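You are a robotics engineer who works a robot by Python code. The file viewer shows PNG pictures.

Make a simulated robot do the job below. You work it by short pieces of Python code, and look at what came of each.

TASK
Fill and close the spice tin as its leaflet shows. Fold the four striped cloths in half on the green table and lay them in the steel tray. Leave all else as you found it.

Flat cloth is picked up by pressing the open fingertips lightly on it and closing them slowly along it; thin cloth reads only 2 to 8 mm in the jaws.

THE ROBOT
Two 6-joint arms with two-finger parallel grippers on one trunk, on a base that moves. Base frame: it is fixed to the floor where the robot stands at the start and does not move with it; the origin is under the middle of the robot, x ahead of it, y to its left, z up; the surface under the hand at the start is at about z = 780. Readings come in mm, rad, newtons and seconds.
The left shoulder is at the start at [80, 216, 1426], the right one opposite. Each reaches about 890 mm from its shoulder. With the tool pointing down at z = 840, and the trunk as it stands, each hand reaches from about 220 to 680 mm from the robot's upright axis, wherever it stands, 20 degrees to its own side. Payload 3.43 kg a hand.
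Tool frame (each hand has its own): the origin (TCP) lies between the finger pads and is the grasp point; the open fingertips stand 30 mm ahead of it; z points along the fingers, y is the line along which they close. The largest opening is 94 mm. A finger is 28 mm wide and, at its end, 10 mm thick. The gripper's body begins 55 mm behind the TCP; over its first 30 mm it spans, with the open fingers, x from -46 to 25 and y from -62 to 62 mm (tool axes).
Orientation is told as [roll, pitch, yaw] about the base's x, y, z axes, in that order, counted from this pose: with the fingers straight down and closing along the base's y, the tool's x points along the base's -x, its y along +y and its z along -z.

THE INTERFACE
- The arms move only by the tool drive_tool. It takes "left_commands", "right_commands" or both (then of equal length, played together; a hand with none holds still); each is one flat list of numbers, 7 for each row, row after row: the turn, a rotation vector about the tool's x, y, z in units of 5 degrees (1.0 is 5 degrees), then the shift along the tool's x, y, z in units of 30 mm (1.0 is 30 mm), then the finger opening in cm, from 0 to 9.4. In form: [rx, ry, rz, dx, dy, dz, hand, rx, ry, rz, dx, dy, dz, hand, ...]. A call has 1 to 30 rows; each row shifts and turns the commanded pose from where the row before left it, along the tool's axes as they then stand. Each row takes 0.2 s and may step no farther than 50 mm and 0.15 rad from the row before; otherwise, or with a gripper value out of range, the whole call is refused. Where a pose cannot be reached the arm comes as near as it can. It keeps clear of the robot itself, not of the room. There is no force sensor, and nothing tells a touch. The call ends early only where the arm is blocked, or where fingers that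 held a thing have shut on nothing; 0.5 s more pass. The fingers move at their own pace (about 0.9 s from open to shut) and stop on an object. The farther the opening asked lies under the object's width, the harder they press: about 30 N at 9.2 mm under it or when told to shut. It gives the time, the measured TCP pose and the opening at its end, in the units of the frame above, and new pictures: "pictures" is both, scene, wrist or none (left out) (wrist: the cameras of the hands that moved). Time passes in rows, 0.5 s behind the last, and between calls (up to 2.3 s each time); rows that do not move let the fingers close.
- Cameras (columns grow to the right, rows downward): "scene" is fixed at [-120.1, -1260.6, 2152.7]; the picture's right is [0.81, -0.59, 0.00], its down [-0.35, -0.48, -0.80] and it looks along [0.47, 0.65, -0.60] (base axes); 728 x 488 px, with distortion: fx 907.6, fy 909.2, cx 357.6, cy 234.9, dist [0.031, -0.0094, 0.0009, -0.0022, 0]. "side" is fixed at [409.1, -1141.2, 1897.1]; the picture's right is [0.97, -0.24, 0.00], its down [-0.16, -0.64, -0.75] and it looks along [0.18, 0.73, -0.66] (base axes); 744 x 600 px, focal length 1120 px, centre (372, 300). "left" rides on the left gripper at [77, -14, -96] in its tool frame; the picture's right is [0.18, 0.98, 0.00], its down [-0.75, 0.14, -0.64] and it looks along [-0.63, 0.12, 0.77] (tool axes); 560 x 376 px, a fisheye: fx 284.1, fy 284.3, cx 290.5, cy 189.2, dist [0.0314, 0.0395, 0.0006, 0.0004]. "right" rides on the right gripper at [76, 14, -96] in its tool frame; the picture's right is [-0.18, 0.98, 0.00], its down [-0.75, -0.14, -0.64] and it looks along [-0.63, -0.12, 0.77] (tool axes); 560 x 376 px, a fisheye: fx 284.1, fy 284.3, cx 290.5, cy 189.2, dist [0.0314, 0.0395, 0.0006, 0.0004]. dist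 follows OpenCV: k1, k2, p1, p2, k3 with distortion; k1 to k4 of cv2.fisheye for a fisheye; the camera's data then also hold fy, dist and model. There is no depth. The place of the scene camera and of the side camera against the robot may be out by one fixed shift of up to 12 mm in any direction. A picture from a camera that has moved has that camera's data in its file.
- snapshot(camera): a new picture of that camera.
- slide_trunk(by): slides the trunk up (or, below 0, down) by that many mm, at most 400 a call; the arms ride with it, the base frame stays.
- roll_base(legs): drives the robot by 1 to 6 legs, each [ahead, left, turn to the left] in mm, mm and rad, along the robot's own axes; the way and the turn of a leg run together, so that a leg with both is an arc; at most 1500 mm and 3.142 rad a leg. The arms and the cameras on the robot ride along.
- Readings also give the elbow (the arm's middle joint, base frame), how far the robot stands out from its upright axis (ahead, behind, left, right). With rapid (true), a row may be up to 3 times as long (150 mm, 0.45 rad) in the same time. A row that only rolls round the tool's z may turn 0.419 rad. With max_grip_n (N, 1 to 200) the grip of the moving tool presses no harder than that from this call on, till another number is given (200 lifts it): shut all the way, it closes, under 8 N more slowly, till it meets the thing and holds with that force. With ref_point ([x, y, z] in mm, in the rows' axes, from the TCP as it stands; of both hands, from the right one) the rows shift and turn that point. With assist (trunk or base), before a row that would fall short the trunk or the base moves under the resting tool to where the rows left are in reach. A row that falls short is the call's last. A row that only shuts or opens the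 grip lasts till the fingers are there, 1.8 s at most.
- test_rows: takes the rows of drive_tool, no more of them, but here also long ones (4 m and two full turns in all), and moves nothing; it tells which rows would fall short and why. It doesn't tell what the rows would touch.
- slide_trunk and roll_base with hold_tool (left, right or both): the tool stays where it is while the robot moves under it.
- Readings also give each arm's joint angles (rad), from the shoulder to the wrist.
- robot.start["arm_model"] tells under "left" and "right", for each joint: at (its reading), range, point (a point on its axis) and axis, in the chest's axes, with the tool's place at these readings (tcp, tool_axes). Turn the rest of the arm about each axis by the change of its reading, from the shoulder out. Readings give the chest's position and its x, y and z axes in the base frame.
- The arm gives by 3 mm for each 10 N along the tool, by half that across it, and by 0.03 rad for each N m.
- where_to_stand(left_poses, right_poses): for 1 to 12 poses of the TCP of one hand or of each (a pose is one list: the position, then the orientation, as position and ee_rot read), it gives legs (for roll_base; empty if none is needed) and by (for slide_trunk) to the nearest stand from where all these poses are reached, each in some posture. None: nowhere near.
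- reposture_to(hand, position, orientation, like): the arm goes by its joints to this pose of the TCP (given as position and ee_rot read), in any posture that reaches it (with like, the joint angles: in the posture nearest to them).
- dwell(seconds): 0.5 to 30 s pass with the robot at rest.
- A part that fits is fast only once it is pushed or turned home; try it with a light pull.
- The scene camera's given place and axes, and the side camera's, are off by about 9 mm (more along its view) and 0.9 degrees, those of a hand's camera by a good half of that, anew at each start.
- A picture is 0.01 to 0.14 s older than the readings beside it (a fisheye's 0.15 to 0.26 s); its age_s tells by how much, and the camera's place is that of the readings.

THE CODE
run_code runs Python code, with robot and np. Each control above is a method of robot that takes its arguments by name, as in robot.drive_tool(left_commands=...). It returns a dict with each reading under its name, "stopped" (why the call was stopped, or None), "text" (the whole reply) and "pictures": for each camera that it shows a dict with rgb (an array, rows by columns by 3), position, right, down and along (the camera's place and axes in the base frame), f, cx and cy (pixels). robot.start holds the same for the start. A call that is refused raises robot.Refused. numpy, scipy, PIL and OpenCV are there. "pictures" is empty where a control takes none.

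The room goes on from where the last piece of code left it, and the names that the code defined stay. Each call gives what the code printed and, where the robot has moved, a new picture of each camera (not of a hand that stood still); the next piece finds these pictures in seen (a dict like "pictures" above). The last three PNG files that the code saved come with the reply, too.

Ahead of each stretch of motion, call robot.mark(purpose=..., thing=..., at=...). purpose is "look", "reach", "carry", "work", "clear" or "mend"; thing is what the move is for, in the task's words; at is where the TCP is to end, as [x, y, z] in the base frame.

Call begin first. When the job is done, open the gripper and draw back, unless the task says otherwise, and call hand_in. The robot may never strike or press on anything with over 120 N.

Request:
begin()

```text
The code runs in /workdir/runs/start0.
time_s: 0.0
left_position: [457.7, 236.5, 965.7]
left_ee_rot: [0.0, 0.0, 0.0]
left_finger_gap: 94.1
left_joint angles: [0.056, 0.105, 0.0, 1.906, 0.002, -2.011, -0.054]
left_elbow: [155.0, 220.0, 1069.0]
right_position: [534.3, -143.1, 992.6]
right_ee_rot: [0.0, 0.0, 0.0]
right_finger_gap: 94.1
right_joint angles: [-0.159, 0.342, 0.0, 1.667, 0.0, -2.009, 0.159]
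right_elbow: [235.0, -191.0, 1097.0]
trunk travel left (down, up): [-757.0, 83.0]
robot x, y, heading: [-1.5, 2.7, -0.004]
stands out: [580.0, 330.0, 300.0, 300.0]
chest position: [0.3, 0.0, 1425.7]
chest axes: [[1.0, 0.0, -0.0002], [0.0, 1.0, 0.0], [0.0002, 0.0, 1.0]]
at 0 s; pictures: scene, right, left, side
```

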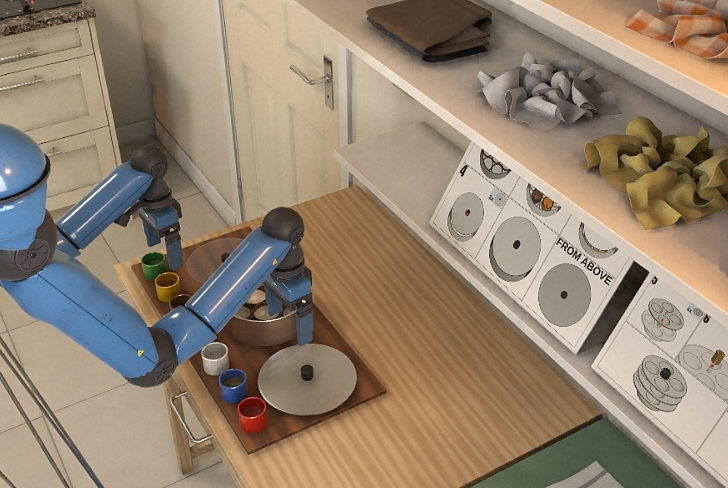

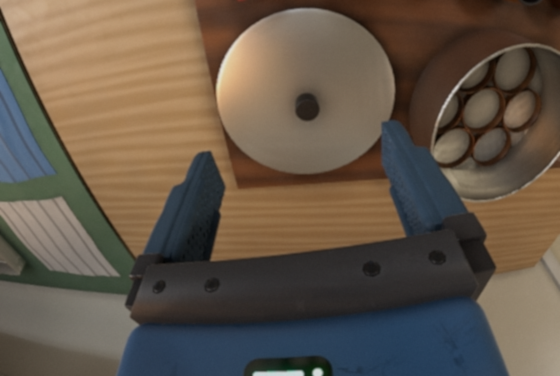

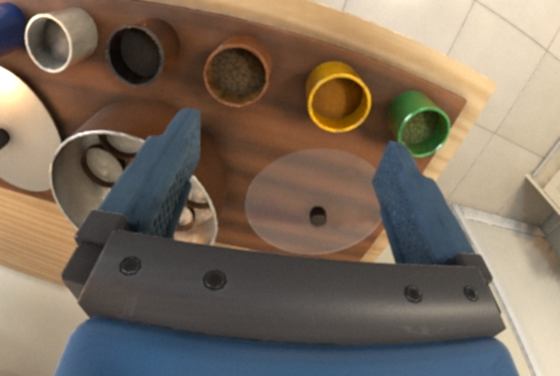

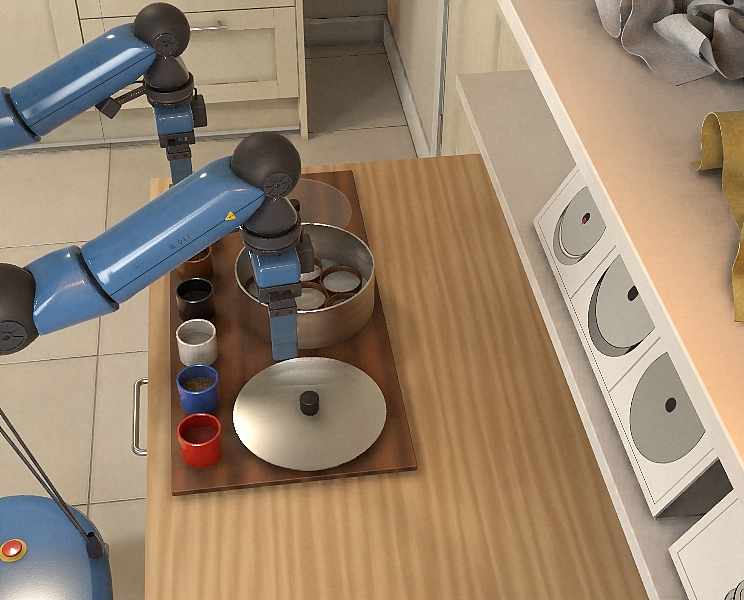

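```python
import numpy as np, cv2, os
from PIL import Image
print(robot.start.keys())
for k,v in robot.start.items():
    if k not in('pictures',): print(k, v)
for c,p in robot.start['pictures'].items():
    print(c,{k:(v if k!='rgb' else v.shape) for k,v in p.items()})
def crop(rgb,box,s,name):
    im=Image.fromarray(rgb).crop(box); im=im.resize((int(im.width*s),int(im.height*s)),Image.BICUBIC); im.save(name)
P=robot.start['pictures']
crop(P['scene']['rgb'],(420,130,728,488),3.5,'a.png')
crop(P['scene']['rgb'],(100,190,400,470),4,'b.png')
crop(P['side']['rgb'],(140,150,440,520),3.5,'c.png')
```

```text
dict_keys(['stopped', 'text', 'time_s', 'left_position', 'left_ee_rot', 'left_finger_gap', 'left_joint angles', 'left_elbow', 'right_position', 'right_ee_rot', 'right_finger_gap', 'right_joint angles', 'right_elbow', 'trunk travel left (down, up)', 'robot x, y, heading', 'stands out', 'chest position', 'chest axes', 'pictures', 'arm_model'])
stopped None
text time_s: 0.0
left_position: [457.7, 236.5, 965.7]
left_ee_rot: [0.0, 0.0, 0.0]
left_finger_gap: 94.1
left_joint angles: [0.056, 0.105, 0.0, 1.906, 0.002, -2.011, -0.054]
left_elbow: [155.0, 220.0, 1069.0]
right_position: [534.3, -143.1, 992.6]
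right_ee_rot: [0.0, 0.0, 0.0]
right_finger_gap: 94.1
right_joint angles: [-0.159, 0.342, 0.0, 1.667, 0.0, -2.009, 0.159]
right_elbow: [235.0, -191.0, 1097.0]
trunk travel left (down, up): [-757.0, 83.0]
robot x, y, heading: [-1.5, 2.7, -0.004]
stands out: [580.0, 330.0, 300.0, 300.0]
chest position: [0.3, 0.0, 1425.7]
chest axes: [[1.0, 0.0, -0.0002], [0.0, 1.0, 0.0], [0.0002, 0.0, 1.0]]
time_s 0.0
left_position [457.7, 236.5, 965.7]
left_ee_rot [0.0, 0.0, 0.0]
left_finger_gap 94.1
left_joint angles [0.056, 0.105, 0.0, 1.906, 0.002, -2.011, -0.054]
left_elbow [155.0, 220.0, 1069.0]
right_position [534.3, -143.1, 992.6]
right_ee_rot [0.0, 0.0, 0.0]
right_finger_gap 94.1
right_joint angles [-0.159, 0.342, 0.0, 1.667, 0.0, -2.009, 0.159]
right_elbow [235.0, -191.0, 1097.0]
trunk travel left (down, up) [-757.0, 83.0]
robot x, y, heading [-1.5, 2.7, -0.004]
stands out [580.0, 330.0, 300.0, 300.0]
chest position [0.3, 0.0, 1425.7]
chest axes [[1.0, 0.0, -0.0002], [0.0, 1.0, 0.0], [0.0002, 0.0, 1.0]]
arm_model {'left': {'at': [0.0555, 0.10507, 0.0, 1.90538, 0.00087, -2.00975, -0.0548], 'range': [[-1.8675, 1.8675], [-1.15192, 2.16421], [0.0, 0.0], [0.03491, 2.56563], [-2.86234, 2.86234], [-2.00713, 2.00713], [-3.00197, 3.00197]], 'point': [[79.7, 215.6, 102.1], [79.7, 215.6, 0.2], [91.1, 216.2, -107.9], [154.5, 219.8, -356.3], [262.0, 225.7, -346.5], [457.1, 236.6, -254.6], [457.2, 236.5, -324.6]], 'axis': [[-0.0002, 0.0, 1.0], [0.0555, -0.9985, 0.0], [0.0, 0.0, 0.0], [0.0555, -0.9985, 0.0], [-0.9034, -0.0503, -0.4259], [0.0552, -0.9985, 0.0008], [-0.0009, 0.0007, 1.0]], 'slides': [False, False, False, False, False, False, False], 'tcp': [457.3, 236.4, -459.6], 'tool_axes': [[-1.0, -0.0003, -0.0009], [-0.0003, 1.0, -0.0007], [0.0009, -0.0007, -1.0]]}, 'right': {'at': [-0.15848,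 0.34226, 0.0, 1.66609, 0.0, -2.00835, 0.15848], 'range': [[-1.8675, 1.8675], [-1.15192, 2.16421], [0.0, 0.0], [0.03491, 2.56563], [-2.86234, 2.86234], [-2.00713, 2.00713], [-3.00197, 3.00197]], 'point': [[79.7, -215.7, 102.1], [79.7, -215.7, 0.2], [115.7, -209.9, -102.2], [234.3, -191.0, -328.8], [340.7, -174.0, -319.2], [533.8, -143.1, -227.7], [533.8, -143.1, -297.7]], 'axis': [[0.0002, 0.0, -1.0], [0.1578, -0.9875, 0.0], [0.0, 0.0, 0.0], [0.1578, -0.9875, 0.0], [0.8944, 0.1429, 0.4239], [0.1578, -0.9875, 0.0], [0.0002, 0.0001, -1.0]], 'slides': [False, False, False, False, False, False, False], 'tcp': [533.8, -143.1, -432.7], 'tool_axes': [[-1.0, 0.0001, -0.0002], [0.0001, 1.0, 0.0001], [0.0002, 0.0001, -1.0]]}}
scene {'position': array([ -120.1, -1260.6,  2152.7]), 'right': array([ 0.8093, -0.5874,  0.    ]), 'down': array([-0.3508, -0.4833, -0.802 ]), 'along': array([ 0.4711,  0.6491, -0.5973]), 'f': 907.6, 'cx': 357.6, 'cy': 234.9, 'fy': 909.2, 'dist': array([ 0.031 , -0.0094,  0.0009, -0.0022,  0.    ]), 'model': 'radial', 'age_s': 0.044, 'rgb': (488, 728, 3)}
right {'position': array([ 458.4, -128.2, 1087.8]), 'right': array([1.842e-01, 9.829e-01, 2.000e-04]), 'down': array([ 0.7543, -0.1414,  0.641 ]), 'along': array([ 0.6301, -0.1179, -0.7676]), 'f': 284.1, 'cx': 290.5, 'cy': 189.2, 'fy': 284.3, 'dist': array([0.0314, 0.0395, 0.0006, 0.0004]), 'model': 'fisheye', 'age_s': 0.22, 'rgb': (376, 560, 3)}
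left {'position': array([ 380.7,  221.1, 1061.6]), 'right': array([-1.844e-01,  9.828e-01, -3.000e-04]), 'down': array([0.7538, 0.1416, 0.6416]), 'along': array([ 0.6307,  0.1181, -0.7671]), 'f': 284.1, 'cx': 290.5, 'cy': 189.2, 'fy': 284.3, 'dist': array([0.0314, 0.0395, 0.0006, 0.0004]), 'model': 'fisheye', 'age_s': 0.24, 'rgb': (376, 560, 3)}
side {'position': array([  409.1, -1141.2,  1897.1]), 'right': array([ 0.9719, -0.2354,  0.    ]), 'down': array([-0.1555, -0.6423, -0.7505]), 'along': array([ 0.1766,  0.7294, -0.6609]), 'f': 1119.6, 'cx': 372.0, 'cy': 300.0, 'age_s': 0.027, 'rgb': (600, 744, 3)}
at 0 s; pictures: a.png, b.png, c.png
```

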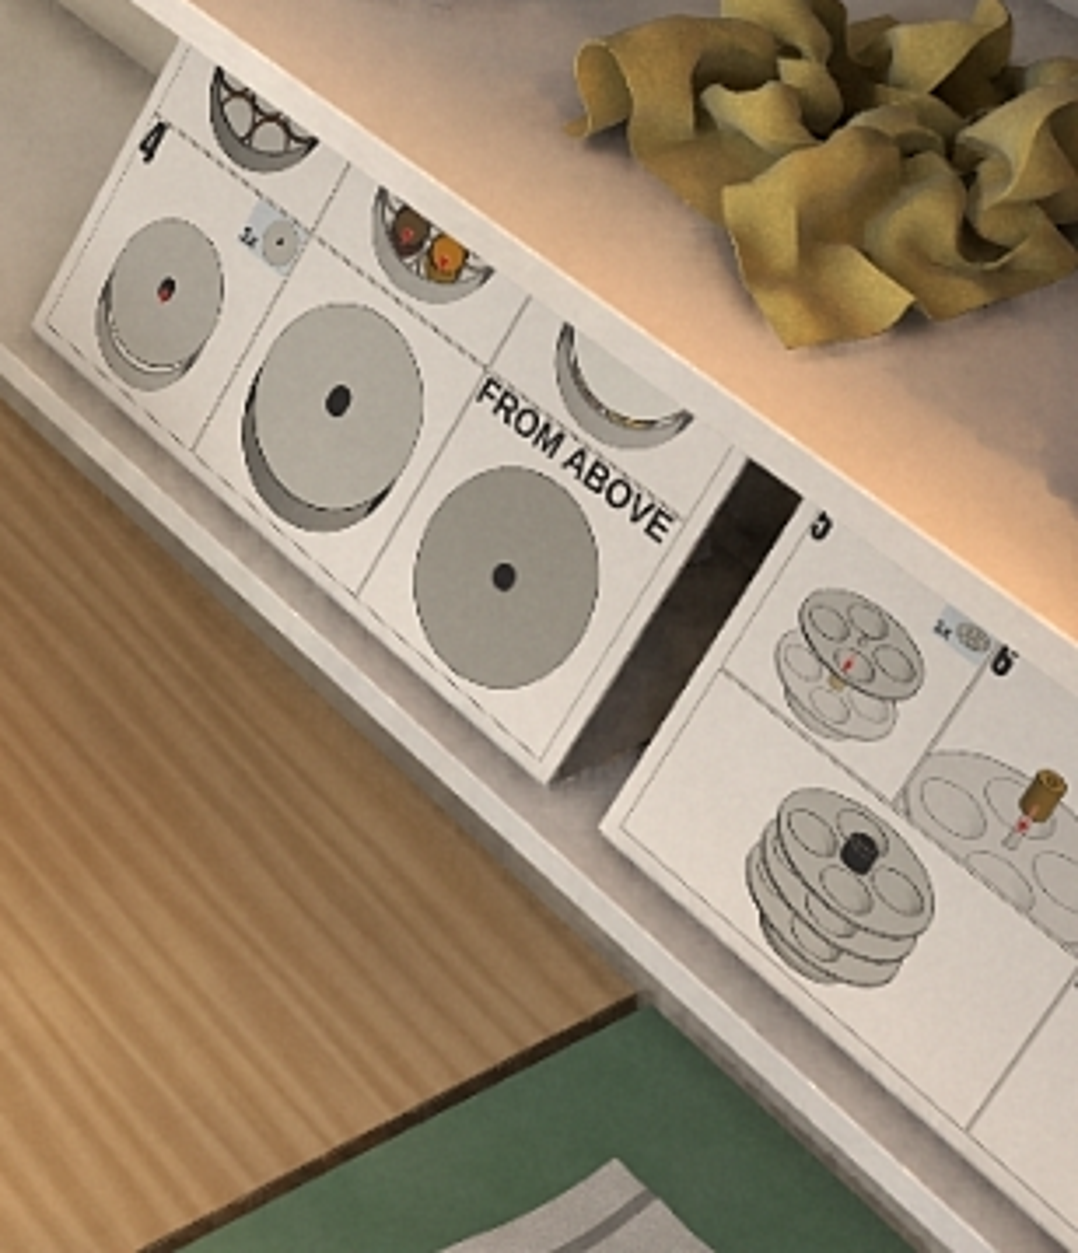

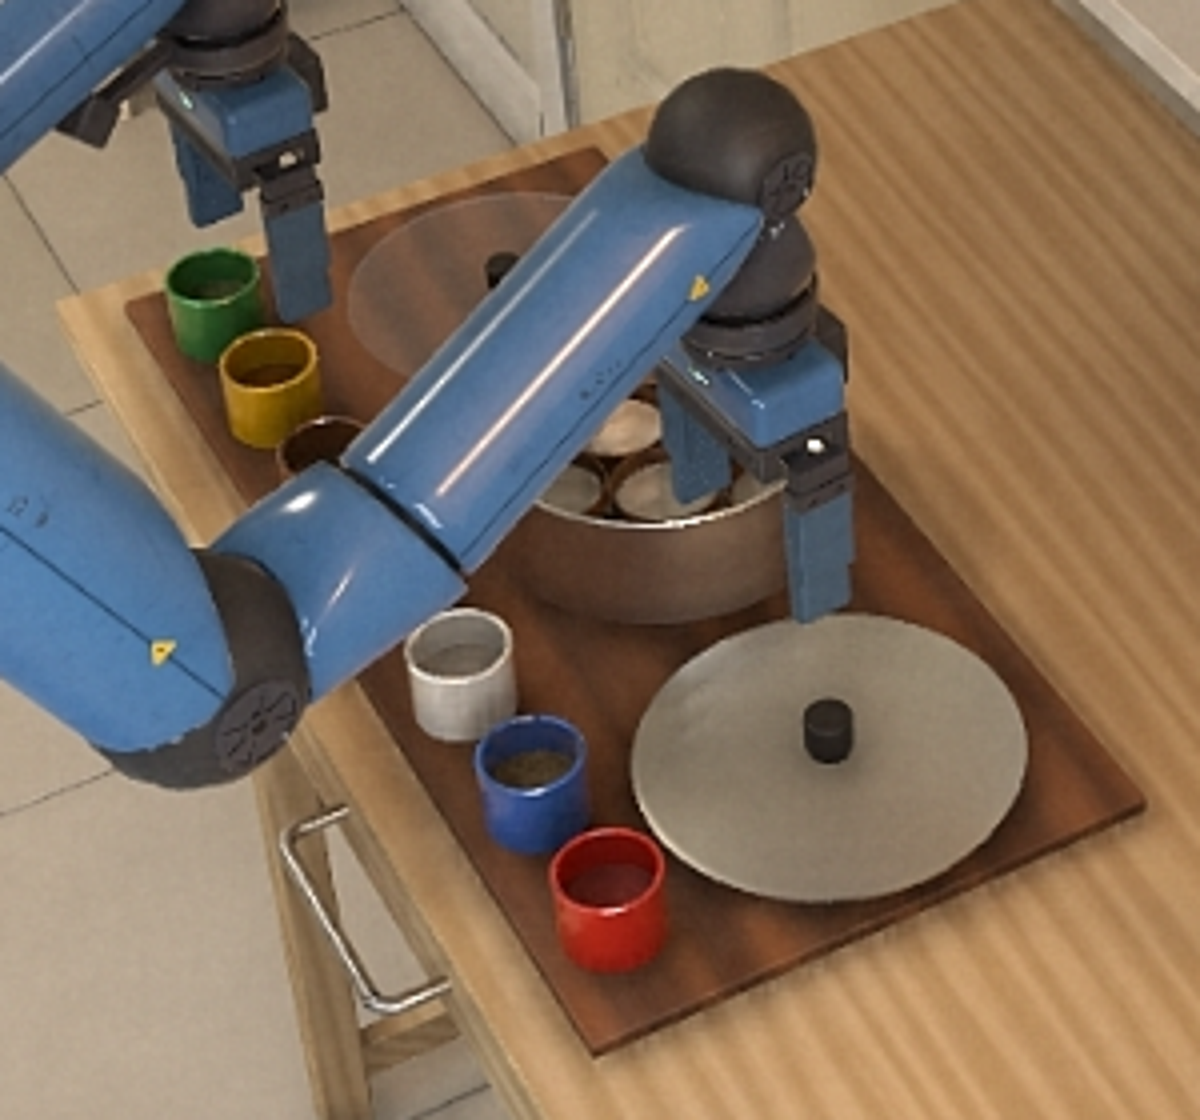

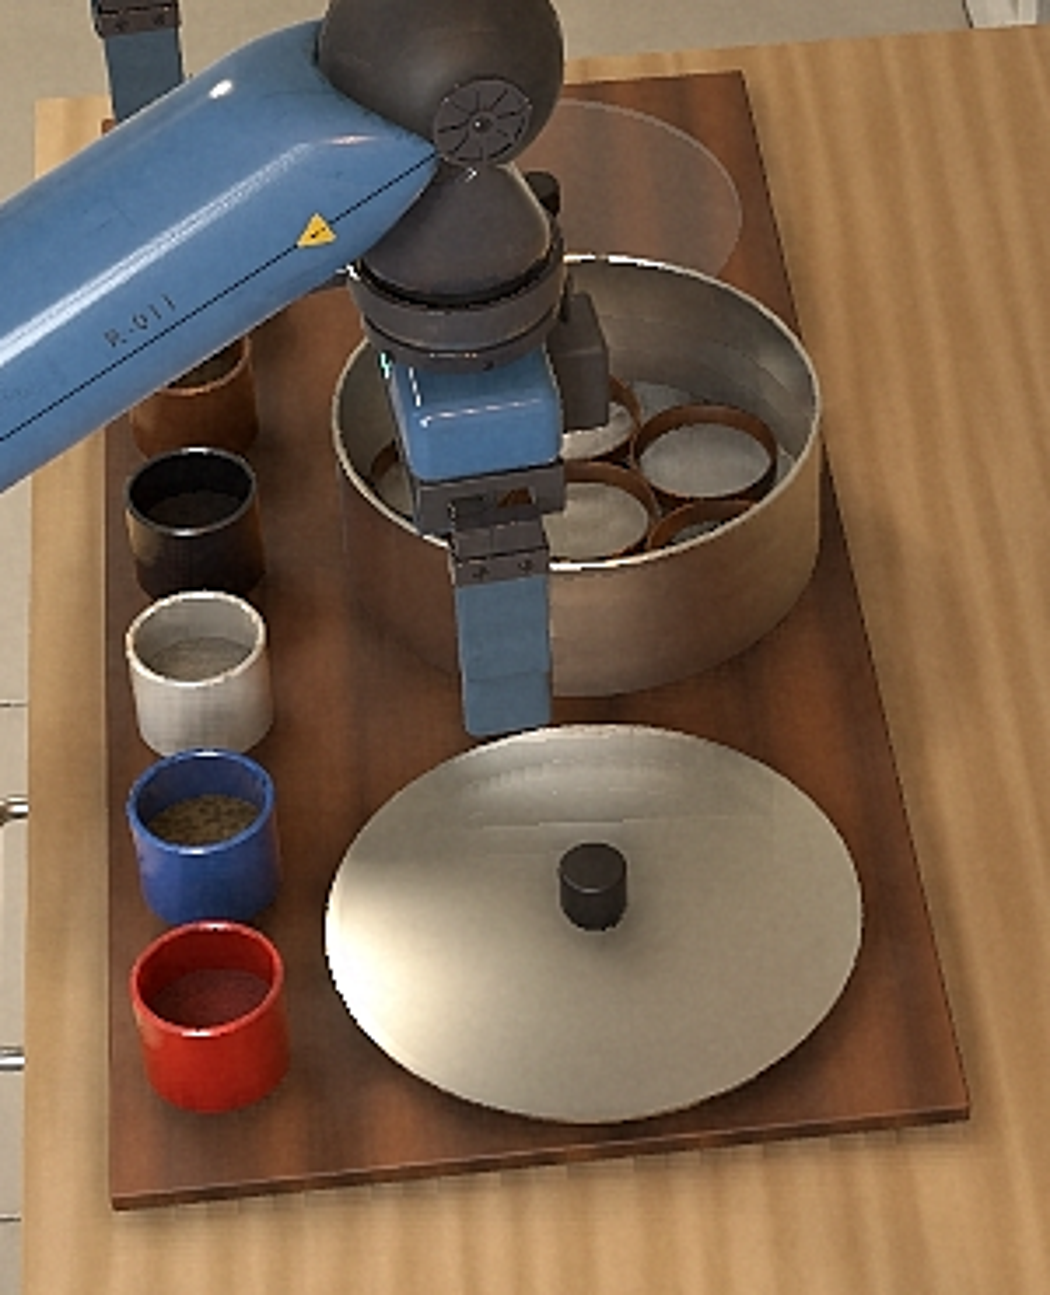

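```python
from scipy.spatial.transform import Rotation as Rot
from scipy.optimize import least_squares
def camR(p):
    R=np.array([p['right'],p['down'],p['along']],float)
    U,_,Vt=np.linalg.svd(R); return U@Vt
def camK(p): return np.array([[p['f'],0,p['cx']],[0,p.get('fy',p['f']),p['cy']],[0,0,1.]])
def proj(p,X):
    X=np.atleast_2d(np.array(X,float)); Y=(X-p['position'])@camR(p).T
    K=camK(p)
    if p.get('model')=='fisheye':
        r=np.hypot(Y[:,0],Y[:,1]); th=np.arctan2(r,Y[:,2]); k=p['dist']
        td=th*(1+k[0]*th**2+k[1]*th**4+k[2]*th**6+k[3]*th**8)
        s=td/np.maximum(r,1e-9)
        return np.c_[K[0,0]*Y[:,0]*s+K[0,2],K[1,1]*Y[:,1]*s+K[1,2]]
    d=p.get('dist',np.zeros(5))
    uv,_=cv2.projectPoints(Y.reshape(-1,1,3),np.zeros(3),np.zeros(3),K,np.array(d,float))
    return uv.reshape(-1,2)
def ray(p,uv):
    uv=np.atleast_2d(np.array(uv,float)); K=camK(p)
    if p.get('model')=='fisheye':
        x=(uv[:,0]-K[0,2])/K[0,0]; y=(uv[:,1]-K[1,2])/K[1,1]; td=np.hypot(x,y); k=p['dist']; th=td.copy()
        for _ in range(20):
            f=th*(1+k[0]*th**2+k[1]*th**4+k[2]*th**6+k[3]*th**8)-td
            df=1+3*k[0]*th**2+5*k[1]*th**4+7*k[2]*th**6+9*k[3]*th**8
            th-=f/df
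        s=np.sin(th)/np.maximum(td,1e-9); D=np.c_[x*s,y*s,np.cos(th)]
    else:
        d=p.get('dist',np.zeros(5))
        q=cv2.undistortPoints(uv.reshape(-1,1,2),K,np.array(d,float)).reshape(-1,2)
        D=np.c_[q,np.ones(len(q))]; D/=np.linalg.norm(D,axis=1)[:,None]
    return D@camR(p)
def onz(p,uv,z):
    D=ray(p,uv); t=(z-p['position'][2])/D[:,2]; return p['position']+D*t[:,None]
def tri(*obs):
    A=np.zeros((3,3));b=np.zeros(3)
    for p,uv in obs:
        d=ray(p,uv)[0]; M=np.eye(3)-np.outer(d,d); A+=M; b+=M@p['position']
    X=np.linalg.solve(A,b)
    return X,[np.round(proj(p,X)[0]-uv,1) for p,uv in obs]
np.set_printoptions(precision=1,suppress=True,linewidth=160)
S,D_,L,R_=P['scene'],P['side'],P['left'],P['right']
print('knob',tri((S,(307,369)),(D_,(309.5,397)),(R_,(308,107))))
print('board corner near',tri((S,(249,453)),(D_,(172,492))))
print('board corner far',tri((S,(386,390)),(D_,(416,467)),(R_,(238,187))))
print('red cup top',tri((S,(252,408)),(D_,(199.5,429.5))))
print('leaflet BL',tri((S,(429.5,223)),(D_,(534,221))))
print('leaflet BR',tri((S,(577,353)),(D_,(655,517))))
print('leaflet2 BL',tri((S,(592,366)),(D_,(669,549))))
print('knob4',tri((S,(467.5,212.5)),(D_,(586,218))))
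print('knob6',tri((S,(564,295)),(D_,(670,405))))
print('table far corner',tri((S,(356,186)),(D_,(481,155))))
print('table near corner',tri((S,(114,265)),(D_,(150,179))))
print('shelf corner',tri((S,(335,150)),(D_,(457,74))))
print(onz(S,[(603,414),(470,487)],780))
crop(P['left']['rgb'],(0,0,560,376),2.5,'a.png')
crop(P['right']['rgb'],(0,0,560,376),2.5,'b.png')
```

```text
knob (array([ 570.3, -132.4,  831.2]), [array([-0.6,  0.2]), array([ 0.9, -0.3]), array([-0.5,  0. ])])
board corner near (array([ 376.3, -229.9,  807.2]), [array([-0.2, -0.6]), array([0., 1.])])
board corner far (array([ 686.4, -244.7,  790.3]), [array([-1. ,  1.5]), array([ 1.7, -1.8]), array([-0.4,  0.6])])
red cup top (array([ 421.5, -169.9,  846.1]), [array([-0.1, -0.2]), array([-0. ,  0.3])])
leaflet BL (array([ 831.9, -187.3, 1116.2]), [array([0.1, 0.8]), array([ 0.2, -1.4])])
leaflet BR (array([ 784.4, -616.4, 1128.7]), [array([1.2, 2.4]), array([-0.8, -5. ])])
leaflet2 BL (array([ 780.9, -651. , 1130.1]), [array([1.2, 2.3]), array([-0.9, -4.8])])
knob4 (array([ 858. , -262.8, 1172.5]), [array([0.1, 1.3]), array([ 0.3, -2.3])])
knob6 (array([ 825.6, -539. , 1176.6]), [array([0.7, 2.1]), array([-0.2, -4.1])])
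table far corner (array([ 871.5,  110. , 1016.4]), [array([0.4, 4.7]), array([ 1. , -7.4])])
table near corner (array([410. , 461. , 796.2]), [array([-0.1, -0.8]), array([-0.1,  1.1])])
shelf corner (array([ 840.5,  147. , 1116.2]), [array([ 0. , -0.3]), array([-0.1,  0.5])])
[[1008.7 -541.1  780. ]
 [ 674.8 -518.4  780. ]]
at 0 s; pictures: a.png, b.png
```

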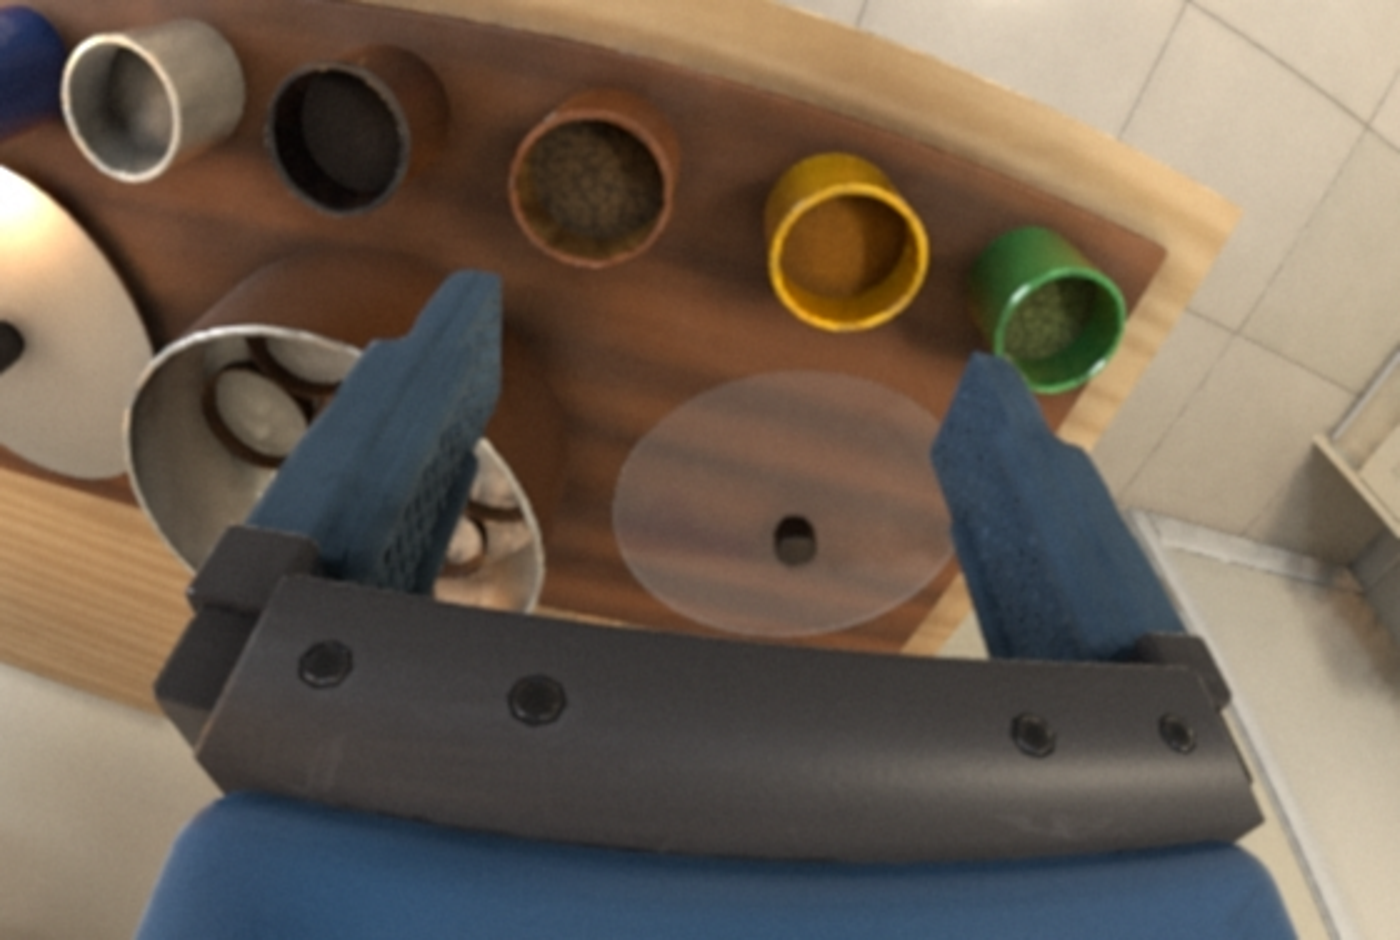

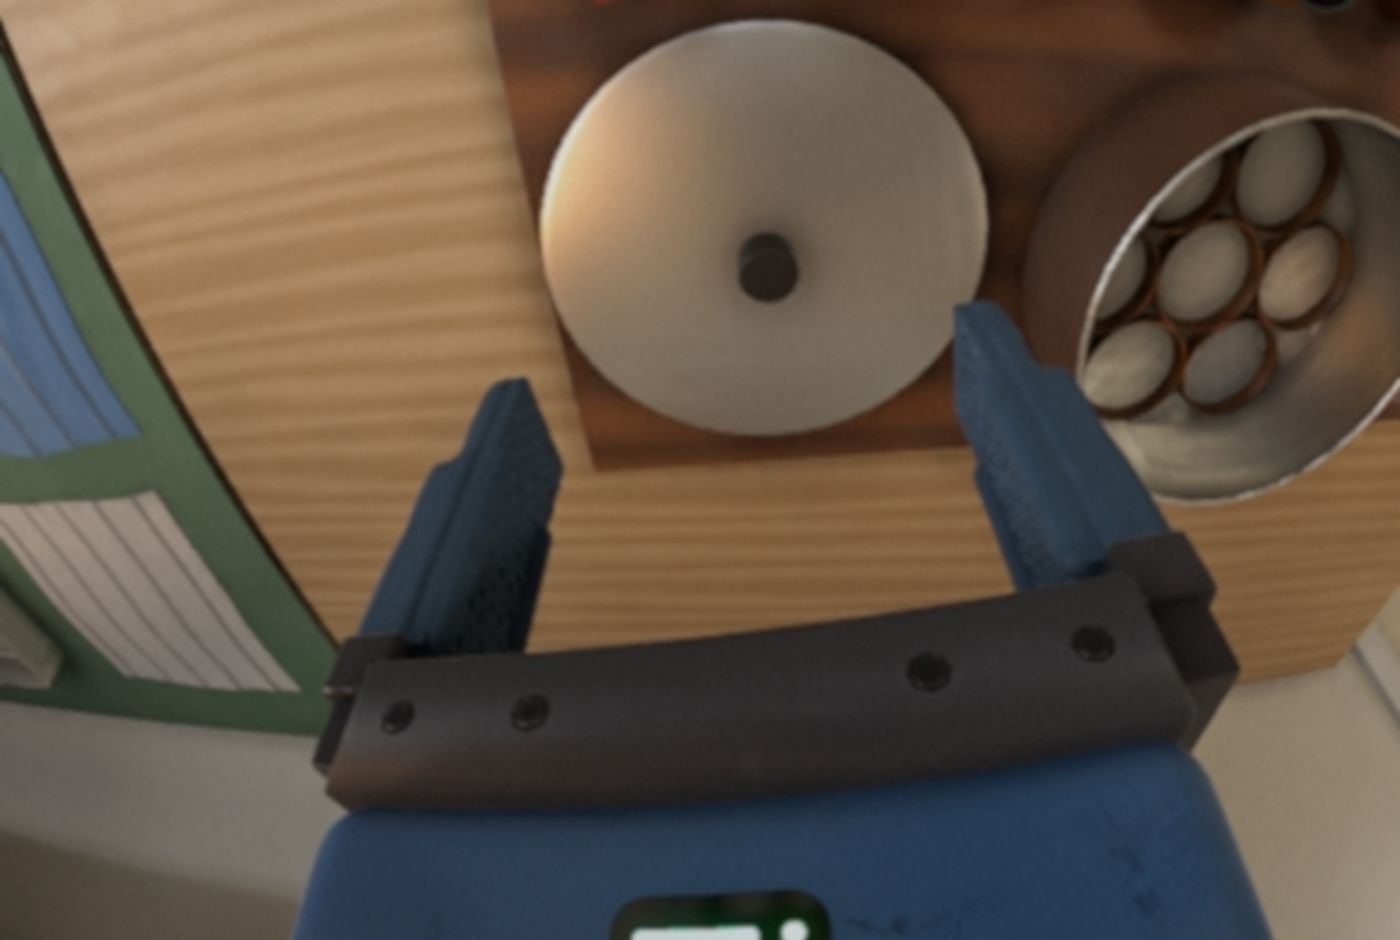

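```python
from scipy.spatial.transform import Slerp
R0=np.diag([-1.,1,-1])
def Rrpy(r,p,y,deg=True): return Rot.from_euler('xyz',[r,p,y],degrees=deg).as_matrix()@R0
def rpy_of(R,deg=False): return Rot.from_matrix(R@R0).as_euler('xyz',degrees=deg)
ST={}
def upd(r):
    for k,v in r.items():
        if k not in('pictures','text'): ST[k]=v
upd(robot.start)
def meas(h): return np.array(ST[h+'_position'],float),Rrpy(*ST[h+'_ee_rot'],deg=False)
CMD={h:[*meas(h),9.4] for h in('left','right')}
def rows_from(h,poses,start=None):
    p,R,g=CMD[h] if start is None else start; out=[]
    for q,Q,gg in poses:
        rv=Rot.from_matrix(R.T@Q).as_rotvec(); d=R.T@(np.array(q)-p)
        out+= list(np.degrees(rv)/5)+list(d/30)+[float(gg)]
        p,R=np.array(q,float),Q
    return [float(x) for x in out]
def path(h,wps,v=220,w=0.6,n=None,blend=40,start=None,ease=True):
    """wps: list of (pos,R or None,grip or None); smooth blended path sampled each 0.2 s"""
    p,R,g=CMD[h] if start is None else start
    Ps=[np.array(p,float)];Rs=[R];Gs=[g]
    for q,Q,gg in wps:
        Ps.append(np.array(q,float)); Rs.append(Rs[-1] if Q is None else Q); Gs.append(Gs[-1] if gg is None else gg)
    T=[0]
    for i in range(1,len(Ps)):
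        a=np.linalg.norm(Rot.from_matrix(Rs[i-1].T@Rs[i]).as_rotvec())
        T.append(T[-1]+max(np.linalg.norm(Ps[i]-Ps[i-1])/v,a/w,1e-3))
    T=np.array(T);Ps=np.array(Ps); sl=Slerp(T,Rot.from_matrix(np.array(Rs)))
    def pos(t):
        x=np.array([np.interp(t,T,Ps[:,k]) for k in range(3)])
        for i in range(1,len(T)-1):
            b=min(blend/v,(T[i]-T[i-1])/2,(T[i+1]-T[i])/2)
            if abs(t-T[i])<b:
                A=Ps[i]+(Ps[i-1]-Ps[i])*b/(T[i]-T[i-1]);B=Ps[i]+(Ps[i+1]-Ps[i])*b/(T[i+1]-T[i]);u=(t-T[i]+b)/(2*b)
                x=(1-u)**2*A+2*u*(1-u)*Ps[i]+u*u*B
        return x
    N=n or max(1,int(np.ceil(T[-1]/0.2+(1.5 if ease else 0))))
    wts=np.ones(N)
    if ease and N>=3: wts[0]=0.5; wts[-1]=0.35; wts[-2]=0.75
    ts=np.cumsum(wts)/wts.sum()*T[-1]; ts[-1]=T[-1]
    return [(pos(t),sl([min(t,T[-1])]).as_matrix()[0],float(np.interp(t,T,Gs))) for t in ts]
LAST={}
def run(left=None,right=None,pictures='none',**kw):
    d={'left':left,'right':right}; d={h:list(v) for h,v in d.items() if v}
    N=max(len(v) for v in d.values())
    for h in d: d[h]+= [d[h][-1]]*(N-len(d[h]))
    for i in range(0,N,30):
        a={h+'_commands':rows_from(h,d[h][i:i+30]) for h in d}
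        pk={} if (pictures=='none' or i+30<N) else {'pictures':pictures}
        r=robot.drive_tool(**a,**pk,**kw); upd(r)
        for h in d:
            q,Q,g=d[h][i:i+30][-1]; CMD[h]=[np.array(q,float),Q,g]
        if r['stopped']: print('STOPPED',r['stopped'],r['text']); break
    for h in d:
        p,R=meas(h); print(h,'t',r['time_s'],'at',p,'rpy',rpy_of(R,True),'gap',ST[h+'_finger_gap'],'err',p-CMD[h][0],'rot err %.2f'%np.degrees(np.linalg.norm(Rot.from_matrix(R.T@CMD[h][1]).as_rotvec())))
    LAST['r']=r
    return r
def test(h,poses,start=None):
    r=robot.test_rows(**{h+'_commands':rows_from(h,poses[:30],start)}); return r['text']
CAMT={}
for h in('left','right'):
    p,R=meas(h); c=P[h]; CAMT[h]=(R.T@(c['position']-p),camR(c)@R)
def vcam(h,p,R):
    c=dict(P[h]); c['position']=np.array(p)+R@CAMT[h][0]; M=CAMT[h][1]@R.T; c['right'],c['down'],c['along']=M; return c
pv=np.array([650,-350,1290.]);Rv=Rrpy(0,-74,0)
c=vcam('right',pv,Rv); print(c['position'])
print(proj(c,[(832,-187,1116),(800,-616,1120),(910,-190,1390),(890,-616,1390),(885,-400,1310)]))
pp=path('right',[(pv,Rv,9.4)]); print(len(pp)); print(test('right',pp))
# upper shelf front edge as a line along y
for cam,uvs in((S,[(340,42),(470,135),(728,325)]),(D_,[(500,0),(744,400)])):
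    for z in(1350,1400,1450): print(z,onz(cam,uvs,z).tolist())
```

```text
[ 537.6 -335.1 1243.3]
[[429.2 -68.3]
 [ 37.7  30.5]
 [421.4 161.1]
 [143.2 207.1]
 [263.1 131.3]]
13
every row is in reach
1350 [[875.4200636549011, 172.65962445656828, 1350.0], [841.5238998507347, -268.21275875657875, 1350.0], [788.9490216599265, -830.5667328097202, 1350.0]]
1400 [[813.4093458490644, 83.3822092045084, 1400.0], [781.624566360593, -330.028333768627, 1400.0], [732.3245653462399, -857.3534069837752, 1400.0]]
1450 [[751.3986280432277, -5.895206047551483, 1450.0], [721.7252328704514, -391.84390878067506, 1450.0], [675.7001090325531, -884.1400811578303, 1450.0]]
1350 [[801.086796973919, -100.49393907187869, 1350.0], [774.1310200122774, -694.8692842756827, 1350.0]]
1400 [[765.262743147021, -195.60507606037436, 1400.0], [740.770480804429, -735.6598815818716, 1400.0]]
1450 [[729.4386893201229, -290.7162130488704, 1450.0], [707.4099415965806, -776.4504788880602, 1450.0]]
at 0 s; pictures: scene, side
```

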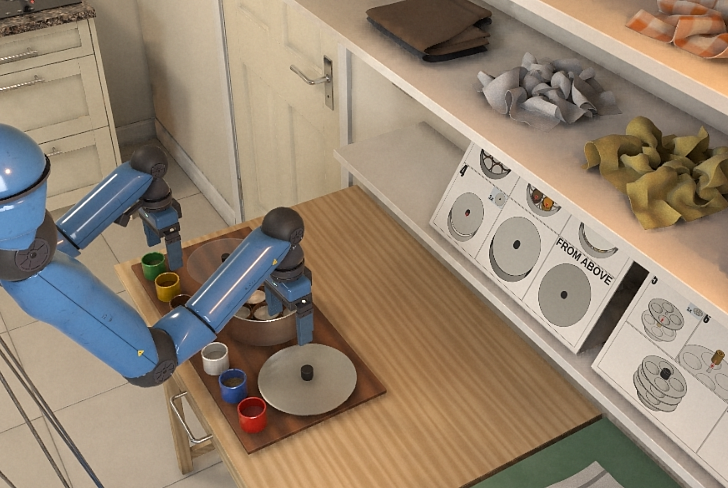

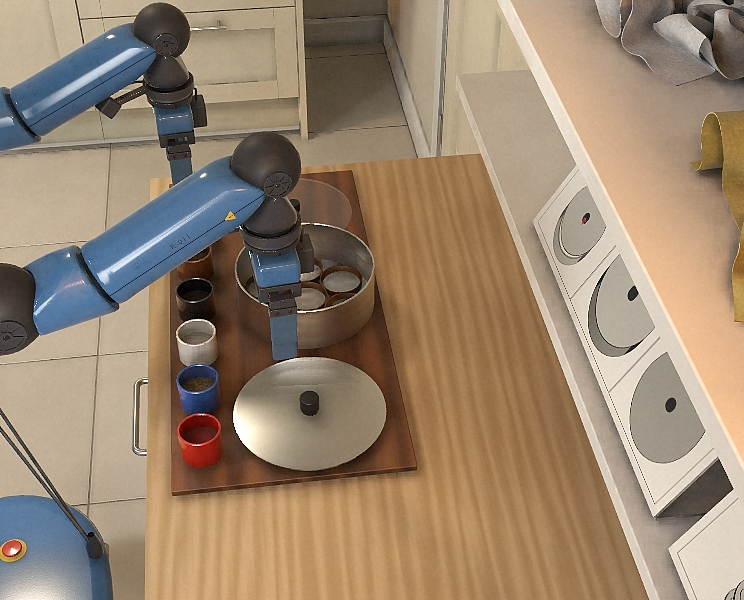

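```python
pv=np.array([650,-355,1290.]);Rv=Rrpy(0,-76,0)
robot.mark(purpose='look',thing='leaflet of the spice tin',at=pv.tolist())
r=run(right=path('right',[(pv,Rv,9.4)]))
def snap(c): 
    r=robot.snapshot(camera=c); upd(r); return r['pictures'][c]
robot.dwell(seconds=0.5) if False else None
V1=snap('right')
im=Image.fromarray(V1['rgb']).rotate(180); im.resize((1680,1128),Image.BICUBIC).save('a.png')
```

```text
right t 3.2 at [ 649.7 -355.6 1290.3] rpy [  0.4 -76.2  -0.6] gap 94.1 err [-0.3 -0.6  0.3] rot err 0.29
at 3 s; pictures: scene, right, side, a.png
```

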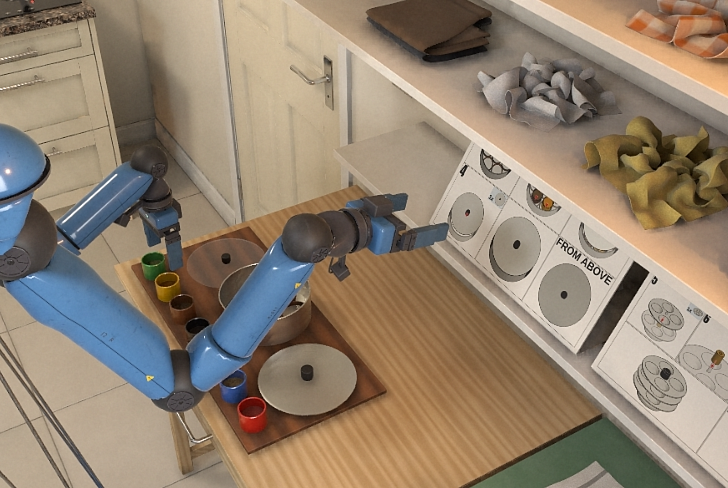

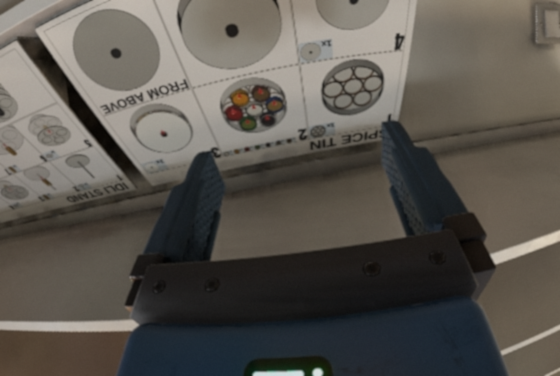

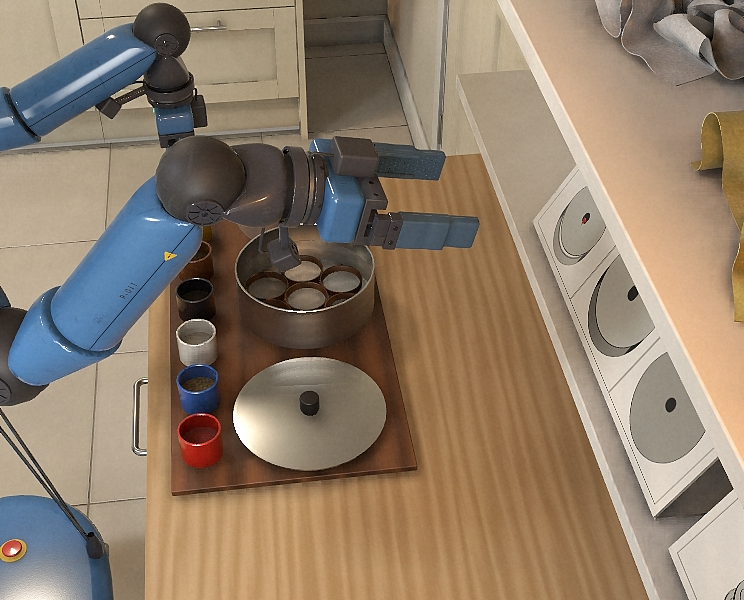

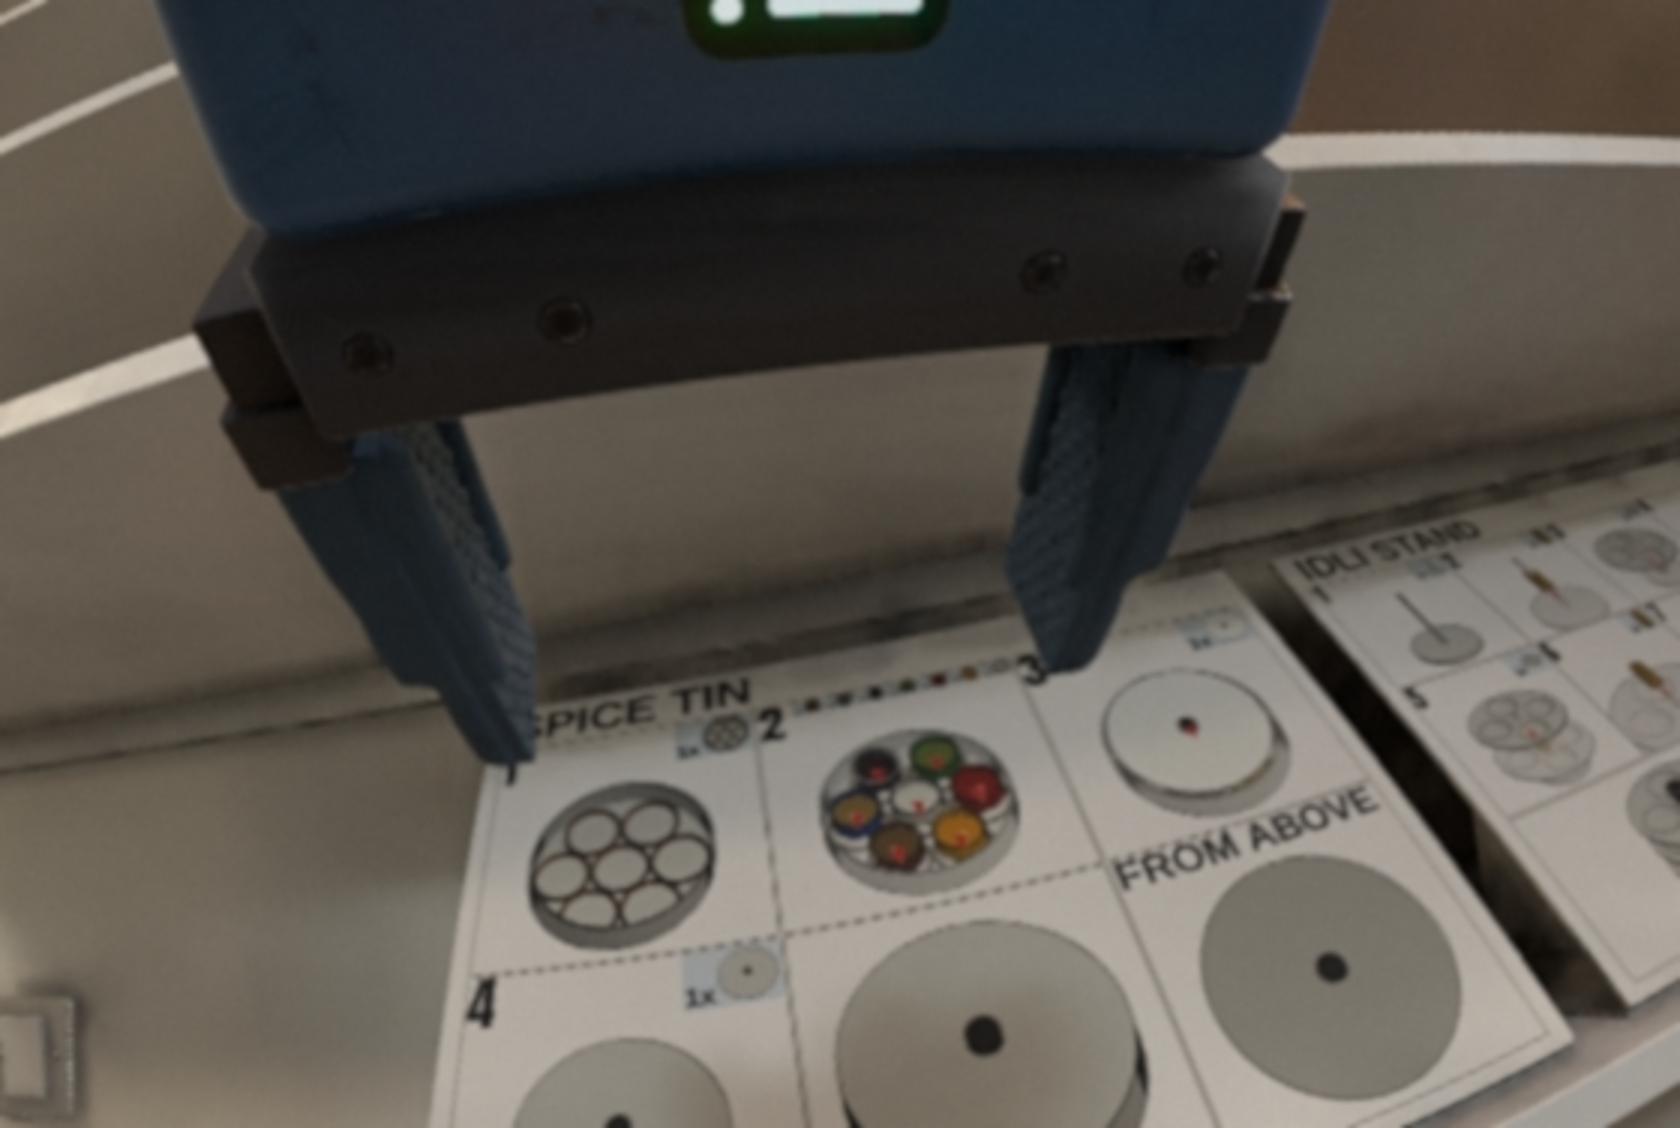

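```python
def avgsnap(c,n=4):
    ps=[snap(c) for _ in range(n)]; q=dict(ps[-1]); q['rgb']=np.mean([p['rgb'].astype(float) for p in ps],0).round().astype(np.uint8); return q
V1=avgsnap('right',5); S1=avgsnap('scene',3); D1=avgsnap('side',3)
def tv(x,y): return (560-x/3-0.5,376-y/3-0.5)
k6=tri((S1,(564,295)),(D1,(670,405)),(V1,tv(1331,967)));k5=tri((S1,(516,244.5)),(D1,(632,293)),(V1,tv(984,1035)));k4=tri((S1,(467.7,212)),(D1,(586,217)),(V1,tv(619,1125)))
br=tri((S1,(577,353)),(D1,(655,517)),(V1,tv(1573,1047)))
print(k6,k5,k4,br,sep='\n')
def rect(p,O,U,Vv,w,h,s):
    u,v=np.meshgrid(np.arange(int(w*s))/s,np.arange(int(h*s))/s)
    X=np.array(O)+u.reshape(-1,1)*np.array(U)+v.reshape(-1,1)*np.array(Vv)
    uv=proj(p,X).astype(np.float32)
    return cv2.remap(p['rgb'],uv[:,0].reshape(u.shape),uv[:,1].reshape(u.shape),cv2.INTER_CUBIC)
U=k6[0]-k4[0];U[2]=0;U/=np.linalg.norm(U); back=np.array([-U[1],U[0],0]); t=np.radians(30)
Vd=-(back*np.sin(t)+np.array([0,0,1])*np.cos(t))
img=rect(V1,k5[0]-U*230-Vd*240,U,Vd,460,260,3.4)
img=np.clip(img*1.35,0,255).astype(np.uint8); Image.fromarray(img).save('a.png')
img=rect(V1,k5[0]-U*90-Vd*230,U,Vd,180,170,7)
g=cv2.GaussianBlur(img,(0,0),7); img=np.clip((img*2.0-g*1.0)*1.4,0,255).astype(np.uint8); Image.fromarray(img).save('b.png')
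crop(D1['rgb'],(160,200,400,380),6,'c.png')
```

```text
(array([ 824.4, -540.3, 1180.5]), [array([1.1, 1. ]), array([-0.1, -5.8]), array([-2.4, -1.7])])
(array([ 841.5, -409. , 1195. ]), [array([1.5, 1.4]), array([-1.6, -4.1]), array([-0.4, -1. ])])
(array([ 846.4, -279.8, 1188. ]), [array([2. , 1.4]), array([-2., -2.]), array([1.7, 0.2])])
(array([ 789.5, -611.9, 1123.6]), [array([0.9, 1.8]), array([ 1.5, -6.5]), array([-2.6, -1.2])])
at 3 s; pictures: a.png, b.png, c.png
```

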